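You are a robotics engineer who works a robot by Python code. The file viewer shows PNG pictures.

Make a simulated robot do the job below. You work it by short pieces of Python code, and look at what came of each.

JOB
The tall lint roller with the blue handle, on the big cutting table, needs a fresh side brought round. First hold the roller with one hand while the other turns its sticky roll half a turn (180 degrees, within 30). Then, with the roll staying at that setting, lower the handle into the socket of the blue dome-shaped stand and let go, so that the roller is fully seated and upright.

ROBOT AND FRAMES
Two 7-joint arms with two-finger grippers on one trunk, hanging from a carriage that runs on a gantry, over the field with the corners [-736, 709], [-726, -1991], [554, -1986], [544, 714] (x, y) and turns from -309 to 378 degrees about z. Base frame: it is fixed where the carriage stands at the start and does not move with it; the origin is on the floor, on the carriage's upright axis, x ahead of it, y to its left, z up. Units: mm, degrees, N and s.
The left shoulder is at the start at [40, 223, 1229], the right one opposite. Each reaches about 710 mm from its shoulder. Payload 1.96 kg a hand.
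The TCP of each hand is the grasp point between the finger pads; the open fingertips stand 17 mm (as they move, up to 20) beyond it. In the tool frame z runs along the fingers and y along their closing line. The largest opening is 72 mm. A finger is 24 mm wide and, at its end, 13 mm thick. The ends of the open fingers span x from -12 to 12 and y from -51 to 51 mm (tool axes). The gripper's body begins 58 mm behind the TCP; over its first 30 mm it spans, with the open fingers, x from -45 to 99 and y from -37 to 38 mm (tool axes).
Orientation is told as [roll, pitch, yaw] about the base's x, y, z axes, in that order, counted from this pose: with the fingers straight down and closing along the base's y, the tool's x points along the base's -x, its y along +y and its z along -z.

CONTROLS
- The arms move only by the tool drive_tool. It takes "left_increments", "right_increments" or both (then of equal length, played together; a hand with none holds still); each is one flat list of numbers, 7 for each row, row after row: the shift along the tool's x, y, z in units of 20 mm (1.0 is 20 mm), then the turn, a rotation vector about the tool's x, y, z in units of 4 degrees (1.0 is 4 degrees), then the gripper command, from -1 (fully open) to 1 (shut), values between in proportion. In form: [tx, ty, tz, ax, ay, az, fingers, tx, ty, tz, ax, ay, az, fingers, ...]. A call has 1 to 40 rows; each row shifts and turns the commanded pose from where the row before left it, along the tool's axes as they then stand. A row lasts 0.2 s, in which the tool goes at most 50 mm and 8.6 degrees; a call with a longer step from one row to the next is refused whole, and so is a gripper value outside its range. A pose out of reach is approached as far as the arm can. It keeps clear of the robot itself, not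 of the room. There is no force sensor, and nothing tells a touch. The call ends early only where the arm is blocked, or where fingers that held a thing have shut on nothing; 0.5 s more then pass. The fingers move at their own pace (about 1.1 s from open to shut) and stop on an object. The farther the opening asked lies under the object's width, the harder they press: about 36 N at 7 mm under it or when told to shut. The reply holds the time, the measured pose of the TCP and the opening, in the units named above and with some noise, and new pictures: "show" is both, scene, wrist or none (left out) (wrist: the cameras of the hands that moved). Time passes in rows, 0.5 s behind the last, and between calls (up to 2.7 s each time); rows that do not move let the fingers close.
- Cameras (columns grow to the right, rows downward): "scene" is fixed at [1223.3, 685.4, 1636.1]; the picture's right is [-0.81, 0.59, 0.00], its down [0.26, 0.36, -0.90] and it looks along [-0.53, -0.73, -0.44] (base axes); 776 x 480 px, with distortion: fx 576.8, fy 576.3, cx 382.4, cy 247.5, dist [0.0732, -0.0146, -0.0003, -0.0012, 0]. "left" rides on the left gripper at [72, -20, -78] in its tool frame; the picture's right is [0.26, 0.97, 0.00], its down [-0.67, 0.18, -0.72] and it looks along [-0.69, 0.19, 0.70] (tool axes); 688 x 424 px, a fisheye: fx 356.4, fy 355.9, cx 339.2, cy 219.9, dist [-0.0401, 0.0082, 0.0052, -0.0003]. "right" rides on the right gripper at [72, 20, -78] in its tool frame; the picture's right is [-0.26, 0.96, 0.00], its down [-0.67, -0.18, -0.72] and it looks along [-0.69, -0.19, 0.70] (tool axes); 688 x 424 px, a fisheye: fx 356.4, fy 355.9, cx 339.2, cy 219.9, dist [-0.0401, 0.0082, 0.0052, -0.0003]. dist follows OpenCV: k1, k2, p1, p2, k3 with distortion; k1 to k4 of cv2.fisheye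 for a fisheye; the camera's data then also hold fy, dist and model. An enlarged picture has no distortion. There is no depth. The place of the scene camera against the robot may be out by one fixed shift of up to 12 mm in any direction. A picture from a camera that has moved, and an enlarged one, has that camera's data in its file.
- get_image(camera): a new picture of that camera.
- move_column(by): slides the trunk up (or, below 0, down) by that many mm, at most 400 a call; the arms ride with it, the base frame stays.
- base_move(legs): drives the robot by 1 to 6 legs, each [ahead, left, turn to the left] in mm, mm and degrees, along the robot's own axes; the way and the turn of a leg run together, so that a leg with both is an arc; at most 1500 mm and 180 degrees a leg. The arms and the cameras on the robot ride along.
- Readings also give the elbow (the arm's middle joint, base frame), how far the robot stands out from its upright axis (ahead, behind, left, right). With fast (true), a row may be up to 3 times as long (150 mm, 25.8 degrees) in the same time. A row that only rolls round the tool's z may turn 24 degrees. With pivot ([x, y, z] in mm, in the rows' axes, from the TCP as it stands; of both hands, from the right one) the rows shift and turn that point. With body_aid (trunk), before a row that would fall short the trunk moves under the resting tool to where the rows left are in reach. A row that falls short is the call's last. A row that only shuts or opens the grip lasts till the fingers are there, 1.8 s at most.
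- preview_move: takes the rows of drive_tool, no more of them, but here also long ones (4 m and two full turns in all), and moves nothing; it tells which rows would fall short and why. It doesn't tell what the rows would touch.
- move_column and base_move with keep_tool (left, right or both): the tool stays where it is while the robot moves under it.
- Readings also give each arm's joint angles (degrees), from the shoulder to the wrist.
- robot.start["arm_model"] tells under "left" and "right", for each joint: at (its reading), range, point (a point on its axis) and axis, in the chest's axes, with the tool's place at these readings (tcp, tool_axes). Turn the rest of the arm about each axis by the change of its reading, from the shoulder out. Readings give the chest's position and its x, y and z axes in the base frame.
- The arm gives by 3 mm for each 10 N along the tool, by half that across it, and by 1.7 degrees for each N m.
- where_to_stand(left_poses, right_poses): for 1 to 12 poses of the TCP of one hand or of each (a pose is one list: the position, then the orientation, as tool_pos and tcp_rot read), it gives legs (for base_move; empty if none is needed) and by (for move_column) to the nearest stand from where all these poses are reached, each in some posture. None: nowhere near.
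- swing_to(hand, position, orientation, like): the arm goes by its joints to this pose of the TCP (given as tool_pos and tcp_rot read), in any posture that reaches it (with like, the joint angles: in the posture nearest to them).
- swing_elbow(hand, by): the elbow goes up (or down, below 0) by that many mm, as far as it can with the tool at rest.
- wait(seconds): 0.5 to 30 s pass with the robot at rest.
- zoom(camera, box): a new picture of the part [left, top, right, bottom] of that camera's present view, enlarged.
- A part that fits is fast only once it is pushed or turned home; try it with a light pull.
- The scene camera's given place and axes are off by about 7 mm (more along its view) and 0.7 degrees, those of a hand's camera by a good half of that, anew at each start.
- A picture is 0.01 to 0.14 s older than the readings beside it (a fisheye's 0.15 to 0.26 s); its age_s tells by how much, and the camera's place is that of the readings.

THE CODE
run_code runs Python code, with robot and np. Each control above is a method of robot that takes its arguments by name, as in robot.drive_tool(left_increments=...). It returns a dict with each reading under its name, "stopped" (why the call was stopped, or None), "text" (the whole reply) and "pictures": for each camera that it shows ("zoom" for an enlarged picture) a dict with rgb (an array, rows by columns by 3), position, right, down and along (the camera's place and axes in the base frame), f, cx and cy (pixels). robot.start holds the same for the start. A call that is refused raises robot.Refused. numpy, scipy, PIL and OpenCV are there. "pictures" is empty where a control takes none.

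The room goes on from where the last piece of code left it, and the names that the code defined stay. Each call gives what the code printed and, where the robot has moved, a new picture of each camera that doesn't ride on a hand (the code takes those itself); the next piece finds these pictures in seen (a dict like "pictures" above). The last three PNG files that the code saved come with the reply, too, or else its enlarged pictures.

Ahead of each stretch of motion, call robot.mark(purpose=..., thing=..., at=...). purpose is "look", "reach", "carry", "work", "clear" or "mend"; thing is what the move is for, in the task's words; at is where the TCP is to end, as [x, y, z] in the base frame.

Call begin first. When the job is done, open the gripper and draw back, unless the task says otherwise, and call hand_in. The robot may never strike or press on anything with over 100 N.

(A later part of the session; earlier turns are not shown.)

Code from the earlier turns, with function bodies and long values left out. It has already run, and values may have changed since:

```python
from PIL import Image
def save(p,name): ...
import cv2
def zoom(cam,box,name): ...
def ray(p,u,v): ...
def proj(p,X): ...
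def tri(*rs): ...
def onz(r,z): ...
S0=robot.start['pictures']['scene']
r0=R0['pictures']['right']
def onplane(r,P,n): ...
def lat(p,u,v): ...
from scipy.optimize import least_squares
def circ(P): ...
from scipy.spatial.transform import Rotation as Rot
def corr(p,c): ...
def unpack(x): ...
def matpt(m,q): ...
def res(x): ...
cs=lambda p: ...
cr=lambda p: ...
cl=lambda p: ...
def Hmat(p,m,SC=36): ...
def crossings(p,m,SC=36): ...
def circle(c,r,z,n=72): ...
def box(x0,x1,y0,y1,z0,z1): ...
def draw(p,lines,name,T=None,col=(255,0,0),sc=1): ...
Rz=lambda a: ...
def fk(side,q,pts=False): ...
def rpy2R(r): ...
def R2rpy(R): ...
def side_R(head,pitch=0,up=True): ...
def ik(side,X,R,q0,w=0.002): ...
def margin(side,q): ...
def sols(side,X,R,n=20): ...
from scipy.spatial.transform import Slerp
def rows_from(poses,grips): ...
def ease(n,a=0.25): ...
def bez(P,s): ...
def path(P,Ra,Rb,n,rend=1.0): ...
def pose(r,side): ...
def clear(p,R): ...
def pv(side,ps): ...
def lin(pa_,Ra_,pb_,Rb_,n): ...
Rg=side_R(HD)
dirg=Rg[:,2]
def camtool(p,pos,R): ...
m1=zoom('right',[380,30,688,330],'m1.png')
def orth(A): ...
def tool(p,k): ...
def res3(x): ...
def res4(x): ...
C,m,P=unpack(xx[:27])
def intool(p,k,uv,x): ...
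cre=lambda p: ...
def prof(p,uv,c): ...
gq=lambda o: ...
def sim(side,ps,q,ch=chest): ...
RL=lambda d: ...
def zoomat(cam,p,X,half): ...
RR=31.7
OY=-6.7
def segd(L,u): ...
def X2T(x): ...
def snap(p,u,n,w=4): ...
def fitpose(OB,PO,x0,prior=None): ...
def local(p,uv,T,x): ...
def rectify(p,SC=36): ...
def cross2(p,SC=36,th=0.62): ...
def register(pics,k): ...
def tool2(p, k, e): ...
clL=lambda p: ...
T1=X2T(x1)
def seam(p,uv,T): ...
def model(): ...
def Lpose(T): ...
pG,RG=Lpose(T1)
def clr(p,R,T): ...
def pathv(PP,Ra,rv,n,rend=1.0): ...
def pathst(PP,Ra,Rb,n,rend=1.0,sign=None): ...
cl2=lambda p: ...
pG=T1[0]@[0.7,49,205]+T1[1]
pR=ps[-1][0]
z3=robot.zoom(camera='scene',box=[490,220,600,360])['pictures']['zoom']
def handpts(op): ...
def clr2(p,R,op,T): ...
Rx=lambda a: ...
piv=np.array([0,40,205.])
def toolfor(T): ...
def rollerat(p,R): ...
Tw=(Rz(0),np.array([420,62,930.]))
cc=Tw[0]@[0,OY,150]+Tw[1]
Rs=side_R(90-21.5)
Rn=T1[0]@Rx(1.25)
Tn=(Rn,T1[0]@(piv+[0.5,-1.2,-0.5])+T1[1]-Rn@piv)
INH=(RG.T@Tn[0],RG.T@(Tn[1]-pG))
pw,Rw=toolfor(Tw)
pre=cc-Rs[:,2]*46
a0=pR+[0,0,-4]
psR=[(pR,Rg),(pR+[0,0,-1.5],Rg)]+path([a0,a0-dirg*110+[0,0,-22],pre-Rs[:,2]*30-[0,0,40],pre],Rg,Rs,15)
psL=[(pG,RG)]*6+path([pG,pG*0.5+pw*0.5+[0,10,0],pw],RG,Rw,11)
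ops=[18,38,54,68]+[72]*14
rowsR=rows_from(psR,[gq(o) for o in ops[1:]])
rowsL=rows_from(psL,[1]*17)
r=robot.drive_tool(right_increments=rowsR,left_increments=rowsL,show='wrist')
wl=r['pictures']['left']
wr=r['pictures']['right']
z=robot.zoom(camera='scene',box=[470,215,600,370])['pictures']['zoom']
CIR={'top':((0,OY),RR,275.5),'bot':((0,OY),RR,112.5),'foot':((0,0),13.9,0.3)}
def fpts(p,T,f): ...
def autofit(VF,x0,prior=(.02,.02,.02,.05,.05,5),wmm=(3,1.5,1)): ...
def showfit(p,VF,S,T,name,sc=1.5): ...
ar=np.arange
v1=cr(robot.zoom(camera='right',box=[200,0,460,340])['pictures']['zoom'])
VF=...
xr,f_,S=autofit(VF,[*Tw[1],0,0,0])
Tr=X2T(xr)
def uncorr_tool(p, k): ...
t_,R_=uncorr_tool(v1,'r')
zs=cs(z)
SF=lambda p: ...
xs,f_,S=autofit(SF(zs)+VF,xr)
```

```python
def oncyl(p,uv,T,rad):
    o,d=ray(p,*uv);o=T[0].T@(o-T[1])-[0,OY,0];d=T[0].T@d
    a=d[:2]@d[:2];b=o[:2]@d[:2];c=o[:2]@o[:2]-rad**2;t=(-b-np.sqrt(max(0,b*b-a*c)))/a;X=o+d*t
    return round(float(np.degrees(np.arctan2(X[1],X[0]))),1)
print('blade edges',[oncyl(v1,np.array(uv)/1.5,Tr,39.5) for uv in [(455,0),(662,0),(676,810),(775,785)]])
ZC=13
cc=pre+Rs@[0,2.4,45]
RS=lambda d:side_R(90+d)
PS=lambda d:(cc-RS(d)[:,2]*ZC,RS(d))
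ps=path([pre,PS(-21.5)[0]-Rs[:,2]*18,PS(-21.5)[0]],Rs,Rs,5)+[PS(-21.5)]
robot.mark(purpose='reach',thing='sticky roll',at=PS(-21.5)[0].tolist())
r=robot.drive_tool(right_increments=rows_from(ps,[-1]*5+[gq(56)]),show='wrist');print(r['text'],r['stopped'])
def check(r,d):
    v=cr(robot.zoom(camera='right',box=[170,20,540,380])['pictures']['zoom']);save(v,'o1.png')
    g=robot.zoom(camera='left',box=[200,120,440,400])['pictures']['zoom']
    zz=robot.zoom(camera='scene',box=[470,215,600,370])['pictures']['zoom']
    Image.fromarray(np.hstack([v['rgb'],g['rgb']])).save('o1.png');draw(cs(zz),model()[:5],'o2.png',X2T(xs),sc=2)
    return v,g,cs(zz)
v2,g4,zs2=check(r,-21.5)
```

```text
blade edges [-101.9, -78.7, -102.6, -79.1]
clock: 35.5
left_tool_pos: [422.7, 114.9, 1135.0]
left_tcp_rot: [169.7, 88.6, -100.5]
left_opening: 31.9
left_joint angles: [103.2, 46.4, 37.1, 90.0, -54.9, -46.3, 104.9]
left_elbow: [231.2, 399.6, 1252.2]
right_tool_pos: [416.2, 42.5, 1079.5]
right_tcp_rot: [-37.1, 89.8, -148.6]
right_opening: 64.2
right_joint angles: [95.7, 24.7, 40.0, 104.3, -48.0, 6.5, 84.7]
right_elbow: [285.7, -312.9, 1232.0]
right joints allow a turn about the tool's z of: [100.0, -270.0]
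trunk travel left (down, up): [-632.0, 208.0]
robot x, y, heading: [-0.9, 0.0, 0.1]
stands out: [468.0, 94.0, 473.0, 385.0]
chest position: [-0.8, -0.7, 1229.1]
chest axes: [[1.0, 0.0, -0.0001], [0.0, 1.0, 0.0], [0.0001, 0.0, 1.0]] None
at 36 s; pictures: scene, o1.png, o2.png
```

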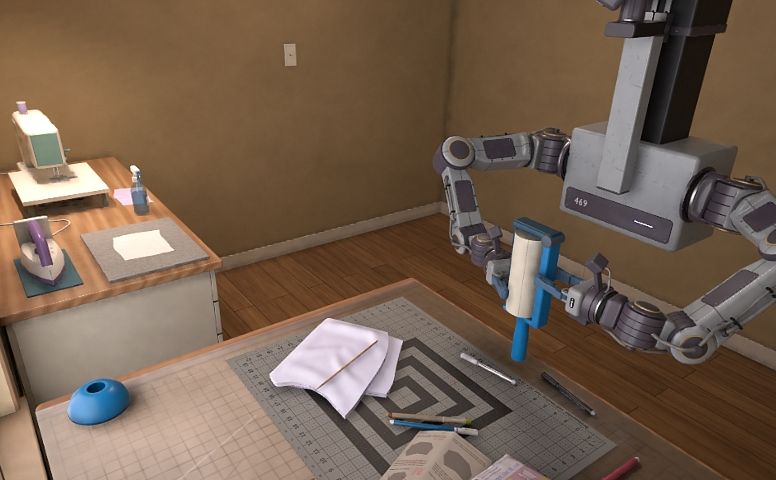

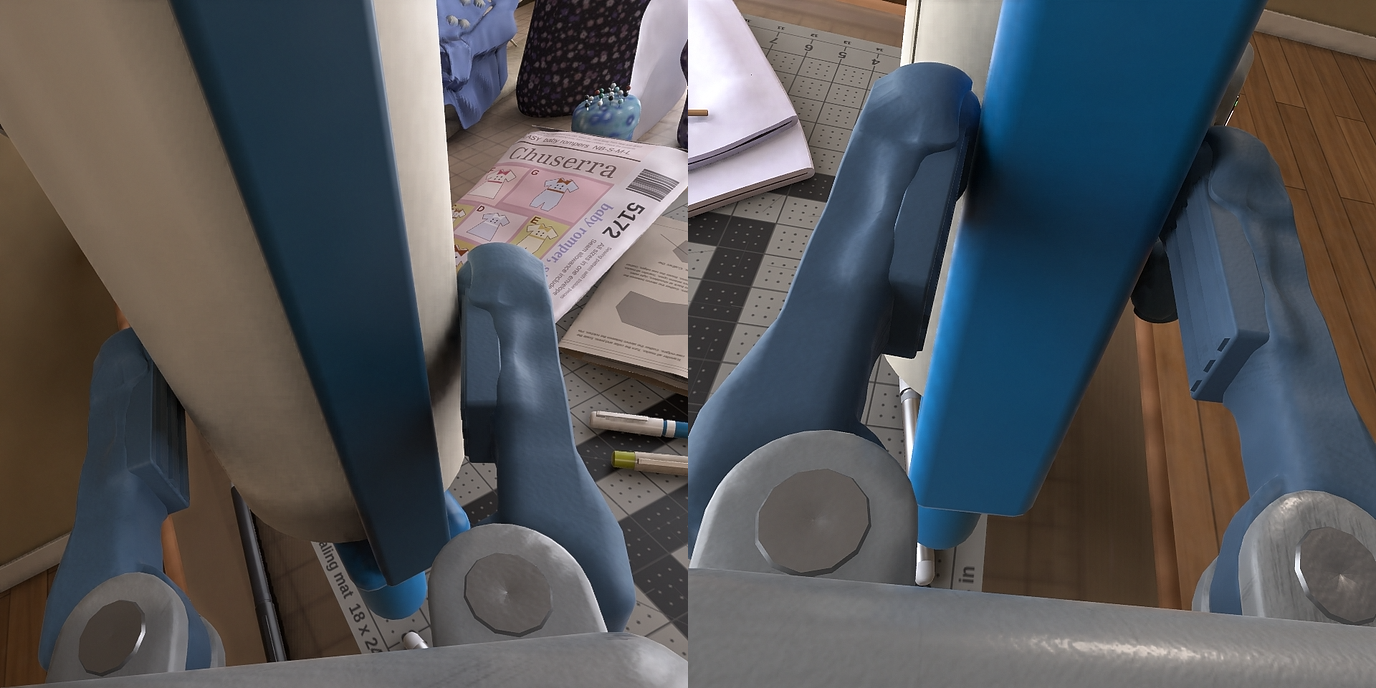

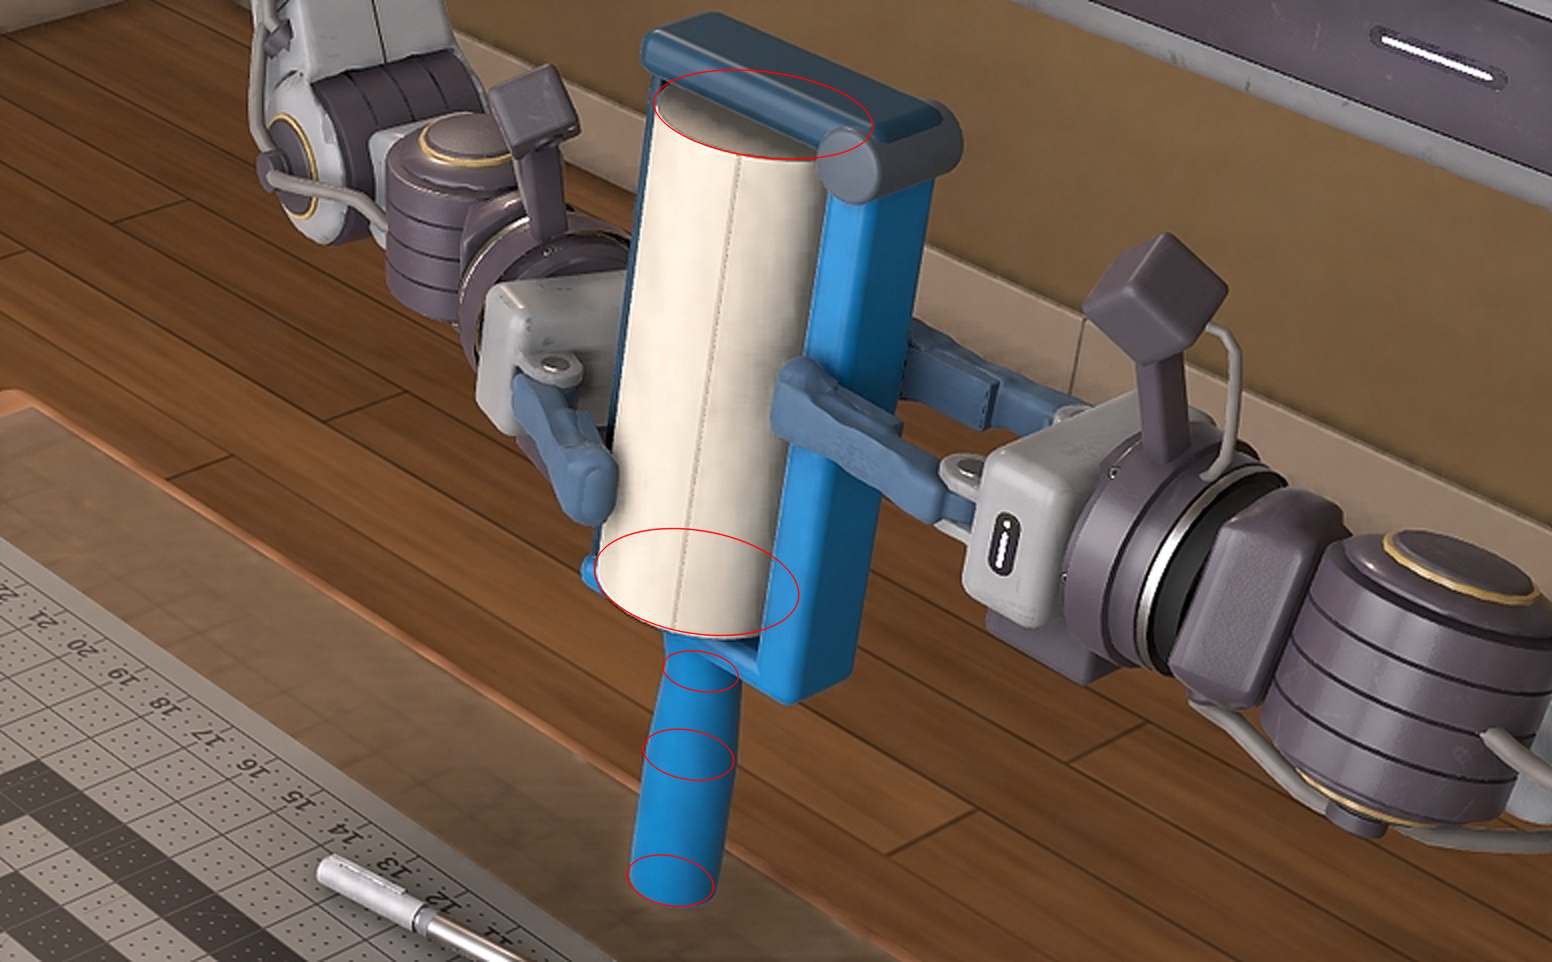

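```python
def arc(d0,d1,n): return [PS(d0+(d1-d0)*s) for s in ease(n)]
ps=arc(-21.5,21.5,8);print(pv('right',ps))
robot.mark(purpose='work',thing='sticky roll',at=ps[-1][0].tolist())
r=robot.drive_tool(right_increments=rows_from(ps,[gq(59.5)]*8));print(r['text'],r['stopped'])
v3,g5,zs3=check(r,21.5)
```

```text
every row is in reach
clock: 37.6
left_tool_pos: [421.3, 114.0, 1133.5]
left_tcp_rot: [175.5, 88.9, -95.0]
left_opening: 31.9
left_joint angles: [103.3, 46.3, 37.0, 89.9, -54.9, -46.6, 104.8]
left_elbow: [231.0, 397.9, 1254.0]
right_tool_pos: [426.6, 42.3, 1078.5]
right_tcp_rot: [-104.5, 89.5, -173.0]
right_opening: 64.2
right_joint angles: [77.0, 12.4, 61.8, 50.4, -52.8, -66.1, 112.7]
right_elbow: [288.2, -257.5, 1158.3]
right joints allow a turn about the tool's z of: [170.0, -310.0]
trunk travel left (down, up): [-632.0, 208.0]
robot x, y, heading: [-0.9, 0.0, 0.1]
stands out: [543.0, 94.0, 473.0, 329.0]
chest position: [-0.8, -0.7, 1229.1]
chest axes: [[1.0, 0.0, -0.0001], [0.0, 1.0, 0.0], [0.0001, 0.0, 1.0]] None
at 38 s; pictures: scene, o1.png, o2.png
```

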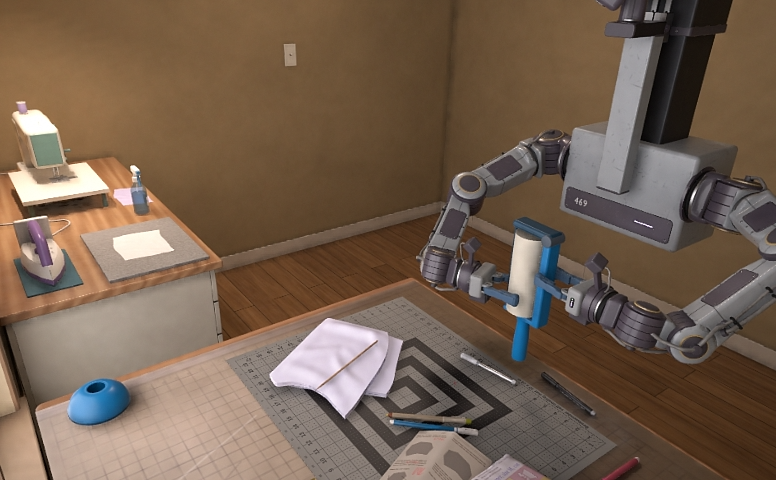

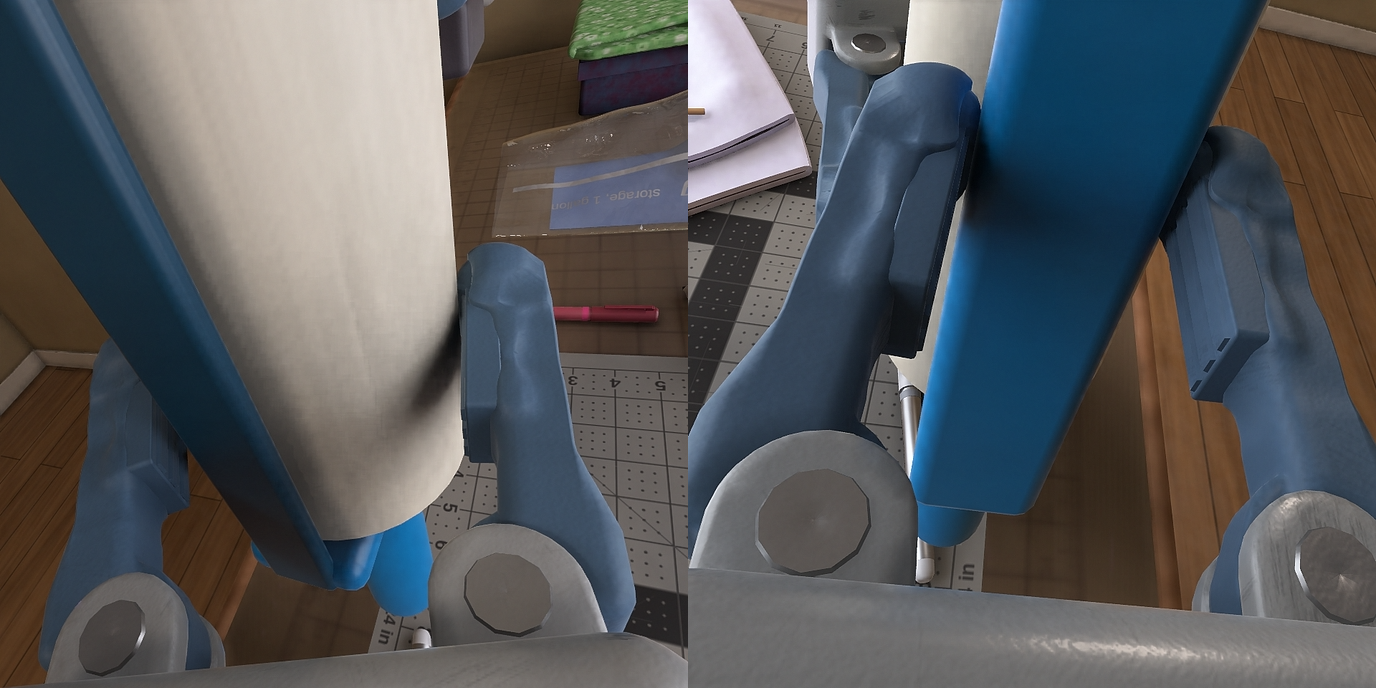

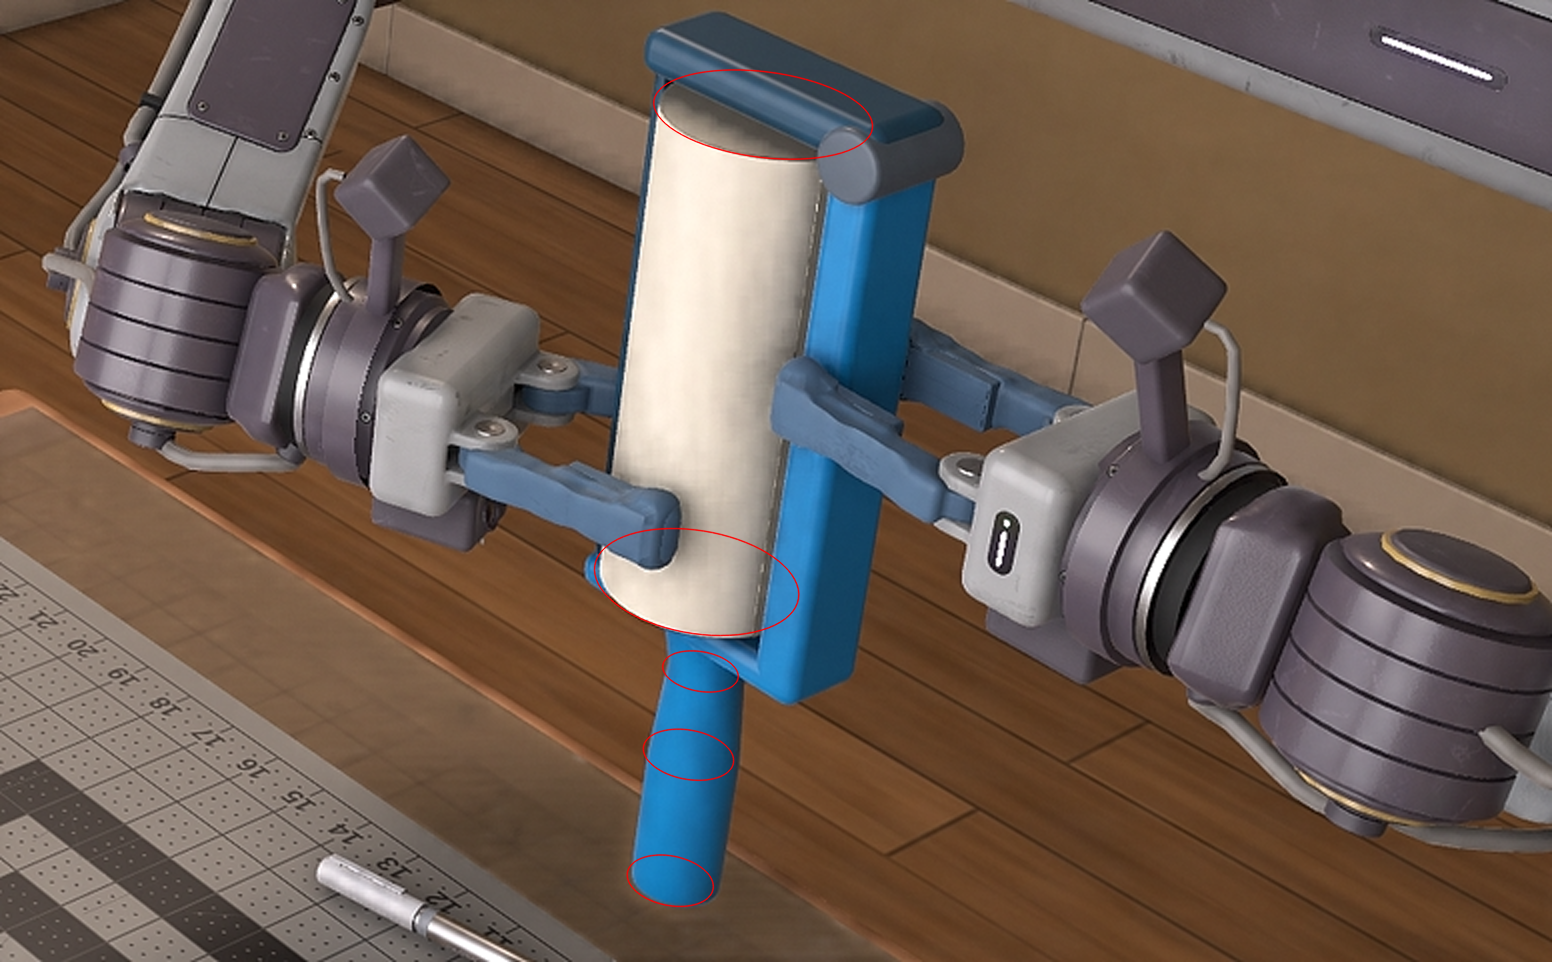

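```python
print('seam',seam(zs3,(819/2,200/2),X2T(xs+[-1.5,0,-1,0,0,0])))
def back(d0,d1,n,o=8):
    return [(PS(d0+(d1-d0)*s)[0]-RS(d0+(d1-d0)*s)[:,2]*o*np.sin(np.pi*i/n),RS(d0+(d1-d0)*s)) for i,s in enumerate(ease(n))]
def regrip(d0,d1):
    ps=[PS(d0)]+back(d0,d1,7)+[PS(d1)];return rows_from(ps,[-1]*8+[gq(59)])
robot.mark(purpose='work',thing='sticky roll',at=PS(-21.5)[0].tolist())
r=robot.drive_tool(right_increments=regrip(21.5,-21.5));print(r['text'],r['stopped'])
v4,g6,zs4=check(r,21.5)
```

```text
seam (74.4, 262)
clock: 41.4
left_tool_pos: [422.4, 114.5, 1135.8]
left_tcp_rot: [179.8, 88.6, -90.2]
left_opening: 31.9
left_joint angles: [103.4, 46.5, 37.0, 90.1, -54.8, -46.0, 104.7]
left_elbow: [234.4, 399.7, 1248.5]
right_tool_pos: [415.2, 41.3, 1080.0]
right_tcp_rot: [87.8, 89.8, -23.6]
right_opening: 63.6
right_joint angles: [97.3, 23.2, 37.2, 104.0, -50.6, 7.0, 85.7]
right_elbow: [289.7, -310.0, 1237.0]
right joints allow a turn about the tool's z of: [100.0, -270.0]
trunk travel left (down, up): [-632.0, 208.0]
robot x, y, heading: [-0.9, 0.0, 0.1]
stands out: [467.0, 94.0, 474.0, 379.0]
chest position: [-0.8, -0.7, 1228.2]
chest axes: [[1.0, 0.0, -0.0001], [0.0, 1.0, 0.0], [0.0001, 0.0, 1.0]] None
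at 41 s; pictures: scene, o1.png, o2.png
```

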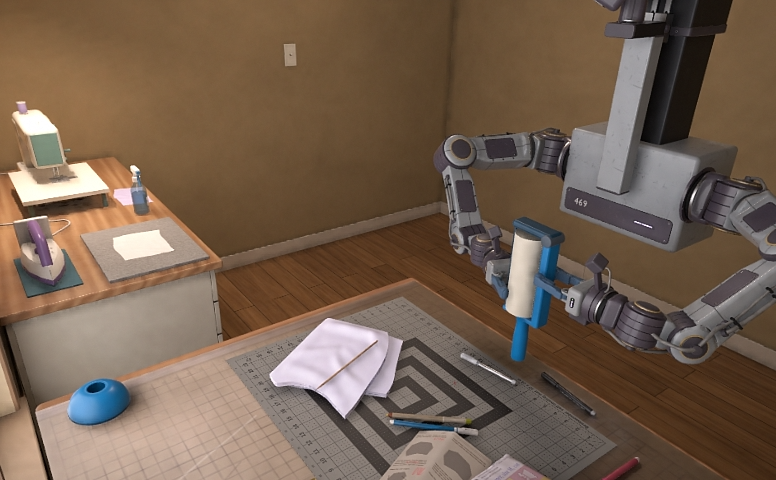

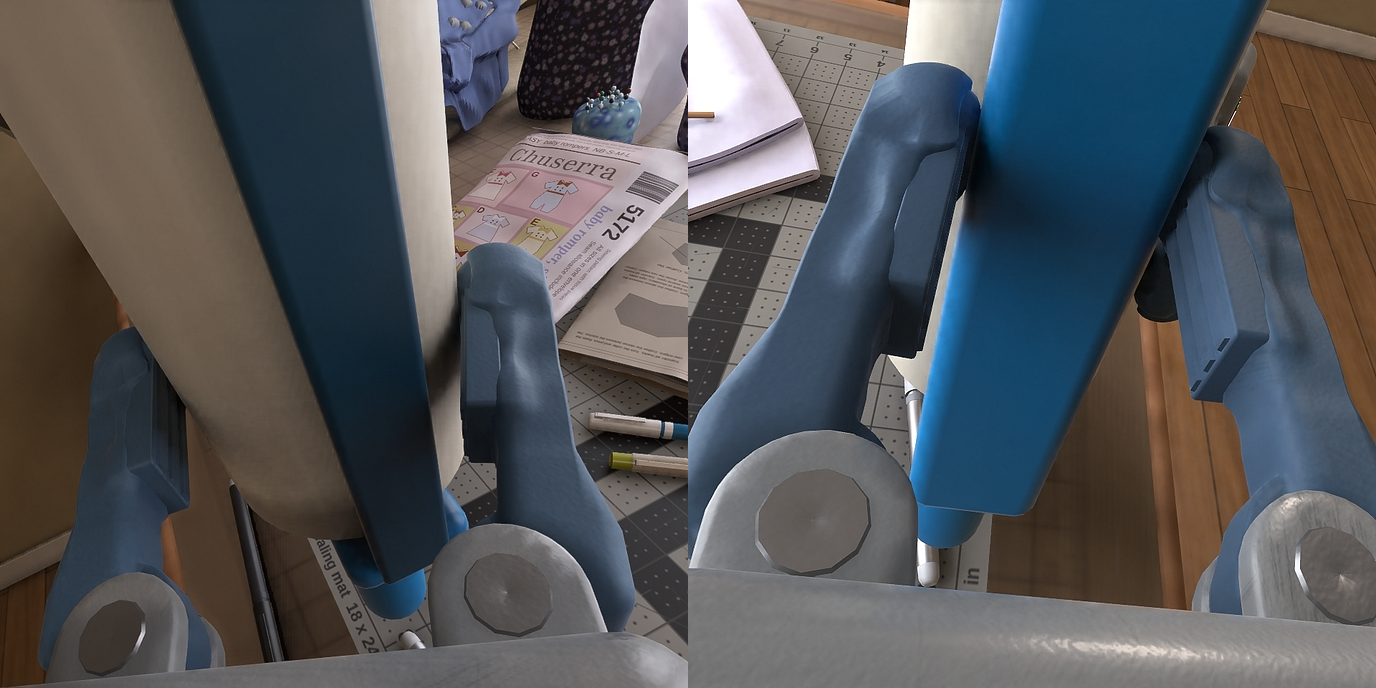

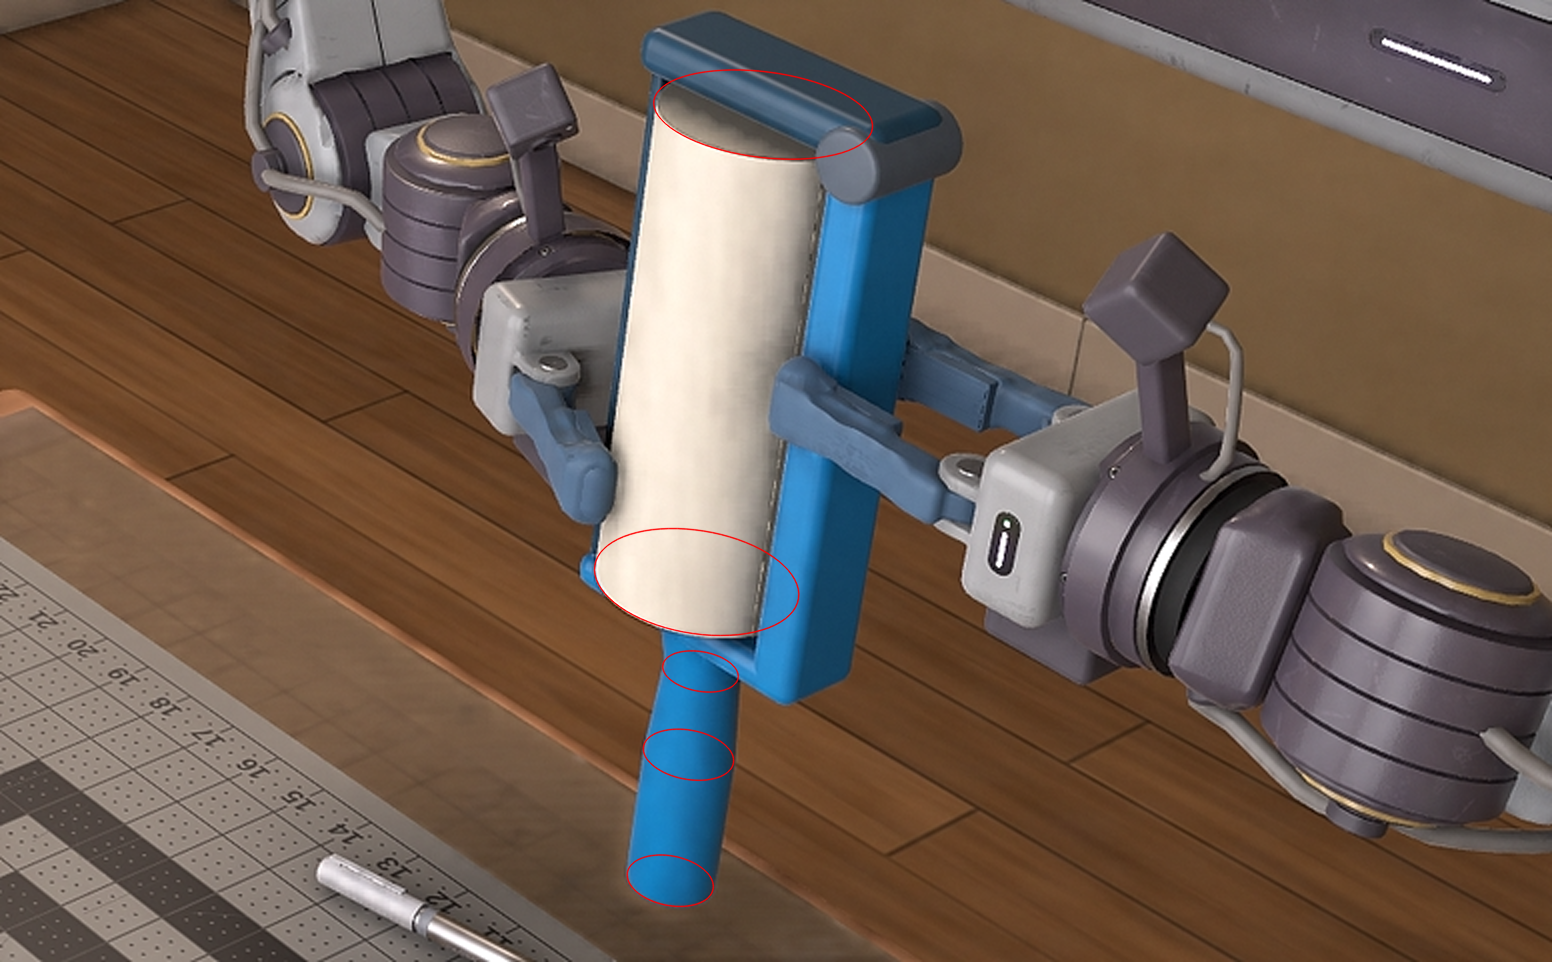

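```python
st=lambda d0,d1:rows_from(arc(d0,d1,8),[gq(59)]*8)
robot.mark(purpose='work',thing='sticky roll',at=PS(21.5)[0].tolist())
r=robot.drive_tool(right_increments=st(-21.5,21.5)+regrip(21.5,-21.5)+st(-21.5,21.5));print(r['clock'],r['left_opening'],r['right_opening'],r['right_joint angles'],r['stopped'])
assert r['stopped'] is None and r['left_opening']>30 and r['right_opening']>62
robot.mark(purpose='work',thing='sticky roll',at=PS(19)[0].tolist())
r=robot.drive_tool(right_increments=regrip(21.5,-21.5)+st(-21.5,19));print(r['text'],r['stopped'])
v5,g7,zs5=check(r,19)
```

```text
48.5 31.9 63.6 [76.5, 10.2, 59.7, 45.9, -60.3, -66.0, 119.6] None
clock: 53.5
left_tool_pos: [421.7, 115.1, 1136.6]
left_tcp_rot: [179.2, 88.9, -91.1]
left_opening: 31.9
left_joint angles: [103.5, 46.4, 37.0, 90.0, -54.8, -46.6, 104.9]
left_elbow: [234.4, 399.7, 1248.5]
right_tool_pos: [424.6, 40.3, 1079.9]
right_tcp_rot: [-67.9, 89.4, -139.0]
right_opening: 63.6
right_joint angles: [79.5, 10.6, 51.3, 48.6, -66.2, -57.3, 122.6]
right_elbow: [290.2, -248.2, 1163.1]
right joints allow a turn about the tool's z of: [170.0, -310.0]
trunk travel left (down, up): [-632.0, 208.0]
robot x, y, heading: [-0.9, 0.0, 0.1]
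stands out: [537.0, 94.0, 474.0, 324.0]
chest position: [0.2, 0.5, 1227.8]
chest axes: [[1.0, 0.0, -0.0001], [0.0, 1.0, 0.0], [0.0001, 0.0, 1.0]] None
at 53 s; pictures: scene, o1.png, o2.png
```

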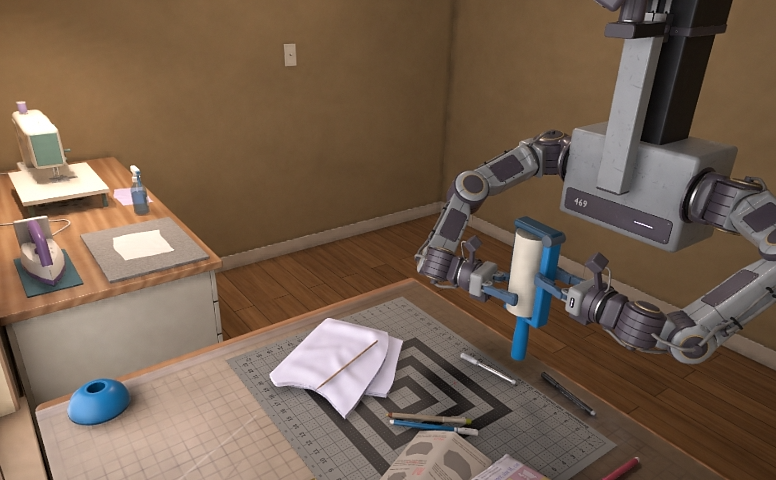

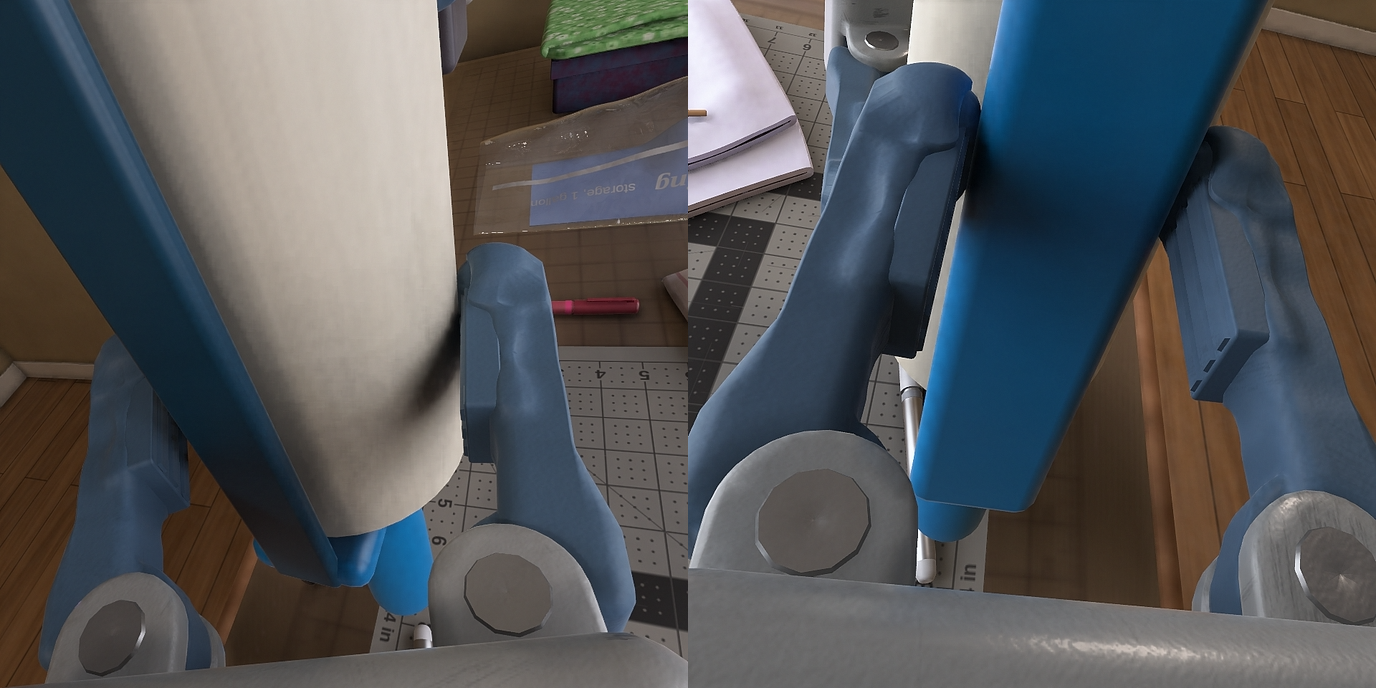

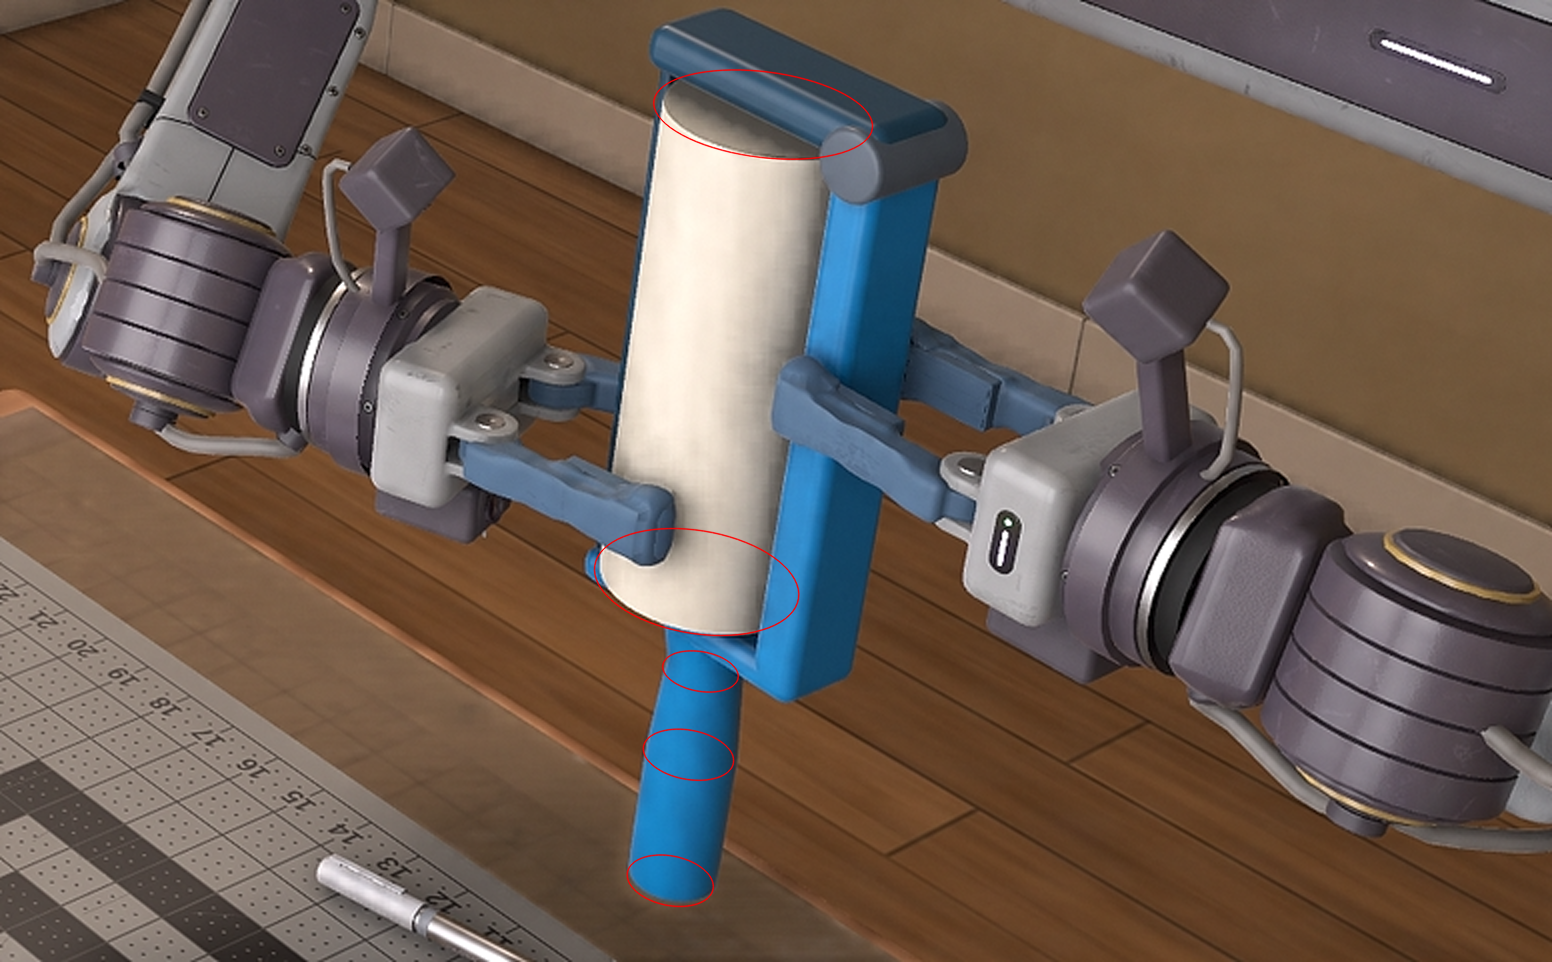

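```python
Tc=(Rz(45),np.array([590,50,938.]));pcar,Rcar=toolfor(Tc)
p19,R19=PS(19);pRe=np.array([465,-65,1060.]);RRe=side_R(42)
nb=18
sl=Slerp([0,1],Rot.from_matrix([R19,RRe]));ur=np.r_[np.zeros(3),ease(nb-3)]
psR=[(p19,R19)]+[(bez([p19,p19-R19[:,2]*95,pRe],s),sl(min(1,u)).as_matrix()) for s,u in zip(np.r_[ease(14),np.ones(nb-14)],ur)]+[(pRe,RRe)]*2
psL=[(pw,Rw)]*5+path([pw,pcar],Rw,Rcar,16)
print(len(psR),len(psL),np.array([clr2(*a,72,rollerat(*b)).min() for a,b in zip(psR,psL)]))
rowsR=rows_from(psR,[-1]*21);rowsL=rows_from(psL,[1]*21)
ext=rows_from([(pcar,Rcar),(pcar+[15,0,-80],Rcar),(pcar+[0,0,-80]-Rcar[:,2]*90,Rcar)],[1,1])
print(robot.preview_move(right_increments=rowsR+[0,0,0,0,0,0,-1]*2,left_increments=rowsL+ext)['text'])
Q,E=sim('left',psL+[(pcar+[0,0,-80],Rcar)],np.array(r['left_joint angles']));print(Q[-2:].round(0),E.max())
Q,E=sim('right',psR,np.array(r['right_joint angles']));print(Q[-1].round(0),E.max())
print('dress form',tri(ray(cr(m1),309,104),ray(cr(r0),647,350)))
```

```text
22 22 [  3.5   3.5   4.    6.1  10.3  15.2  20.6  28.5  36.1  45.   50.1  56.8  62.5  68.3  76.1  86.7  95.8 104.9 113.9 120.9 124.  125. ]
every row is in reach
[[104.  36.  42.  92. -39.   9. 100.]
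 [ 90.  32.  42.  81. -48.   7.  96.]] 0.0014905632899724394
[ 95.  33.  32. 108. -60.  24.  78.] 0.0026797933625873544
dress form (array([1154.4,  261.3, 1159.1]), [8.3, 8.3])
at 53 s; pictures: scene
```

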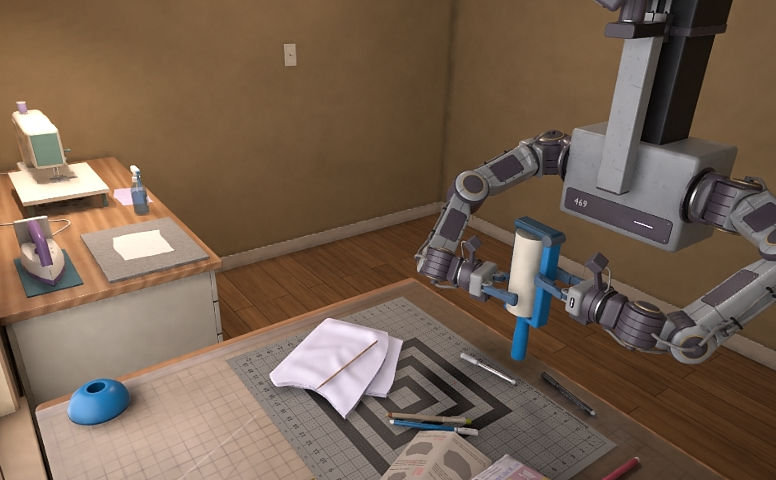

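```python
robot.mark(purpose='carry',thing='lint roller',at=pcar.tolist())
r=robot.drive_tool(right_increments=rowsR,left_increments=rowsL,show='wrist');print(r['text'],r['stopped'])
wl=r['pictures']['left'];wr=r['pictures']['right']
draw(cr(wr),model()[:5],'o1.png',Tc,sc=2)
v6=zoomat('right',cr(wr),Tc[1]+[0,0,130],130);draw(cr(v6),model()[:5],'o2.png',Tc,sc=1.5)
zs6=cs(zoomat('scene',cs(S0),Tc[1]+[0,0,150],85));draw(zs6,model(),'o3.png',Tc,sc=2);
```

```text
clock: 58.5
left_tool_pos: [556.1, 86.2, 1142.7]
left_tcp_rot: [158.6, 89.0, -66.6]
left_opening: 31.9
left_joint angles: [104.1, 36.6, 42.5, 91.4, -38.6, 8.4, 100.7]
left_elbow: [259.8, 362.5, 1264.7]
right_tool_pos: [464.0, -64.8, 1059.8]
right_tcp_rot: [111.4, 89.7, -26.5]
right_opening: 72.1
right_joint angles: [95.8, 31.8, 29.3, 108.0, -62.1, 25.1, 78.3]
right_elbow: [270.9, -346.9, 1226.7]
left joints allow a turn about the tool's z of: [310.0, -90.0]
right joints allow a turn about the tool's z of: [100.0, -260.0]
trunk travel left (down, up): [-632.0, 208.0]
robot x, y, heading: [-0.9, 0.0, 0.1]
stands out: [591.0, 94.0, 438.0, 421.0]
chest position: [0.2, 0.5, 1227.8]
chest axes: [[1.0, 0.0, -0.0001], [0.0, 1.0, 0.0], [0.0001, 0.0, 1.0]] None
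at 59 s; pictures: scene, o1.png, o2.png, o3.png
```

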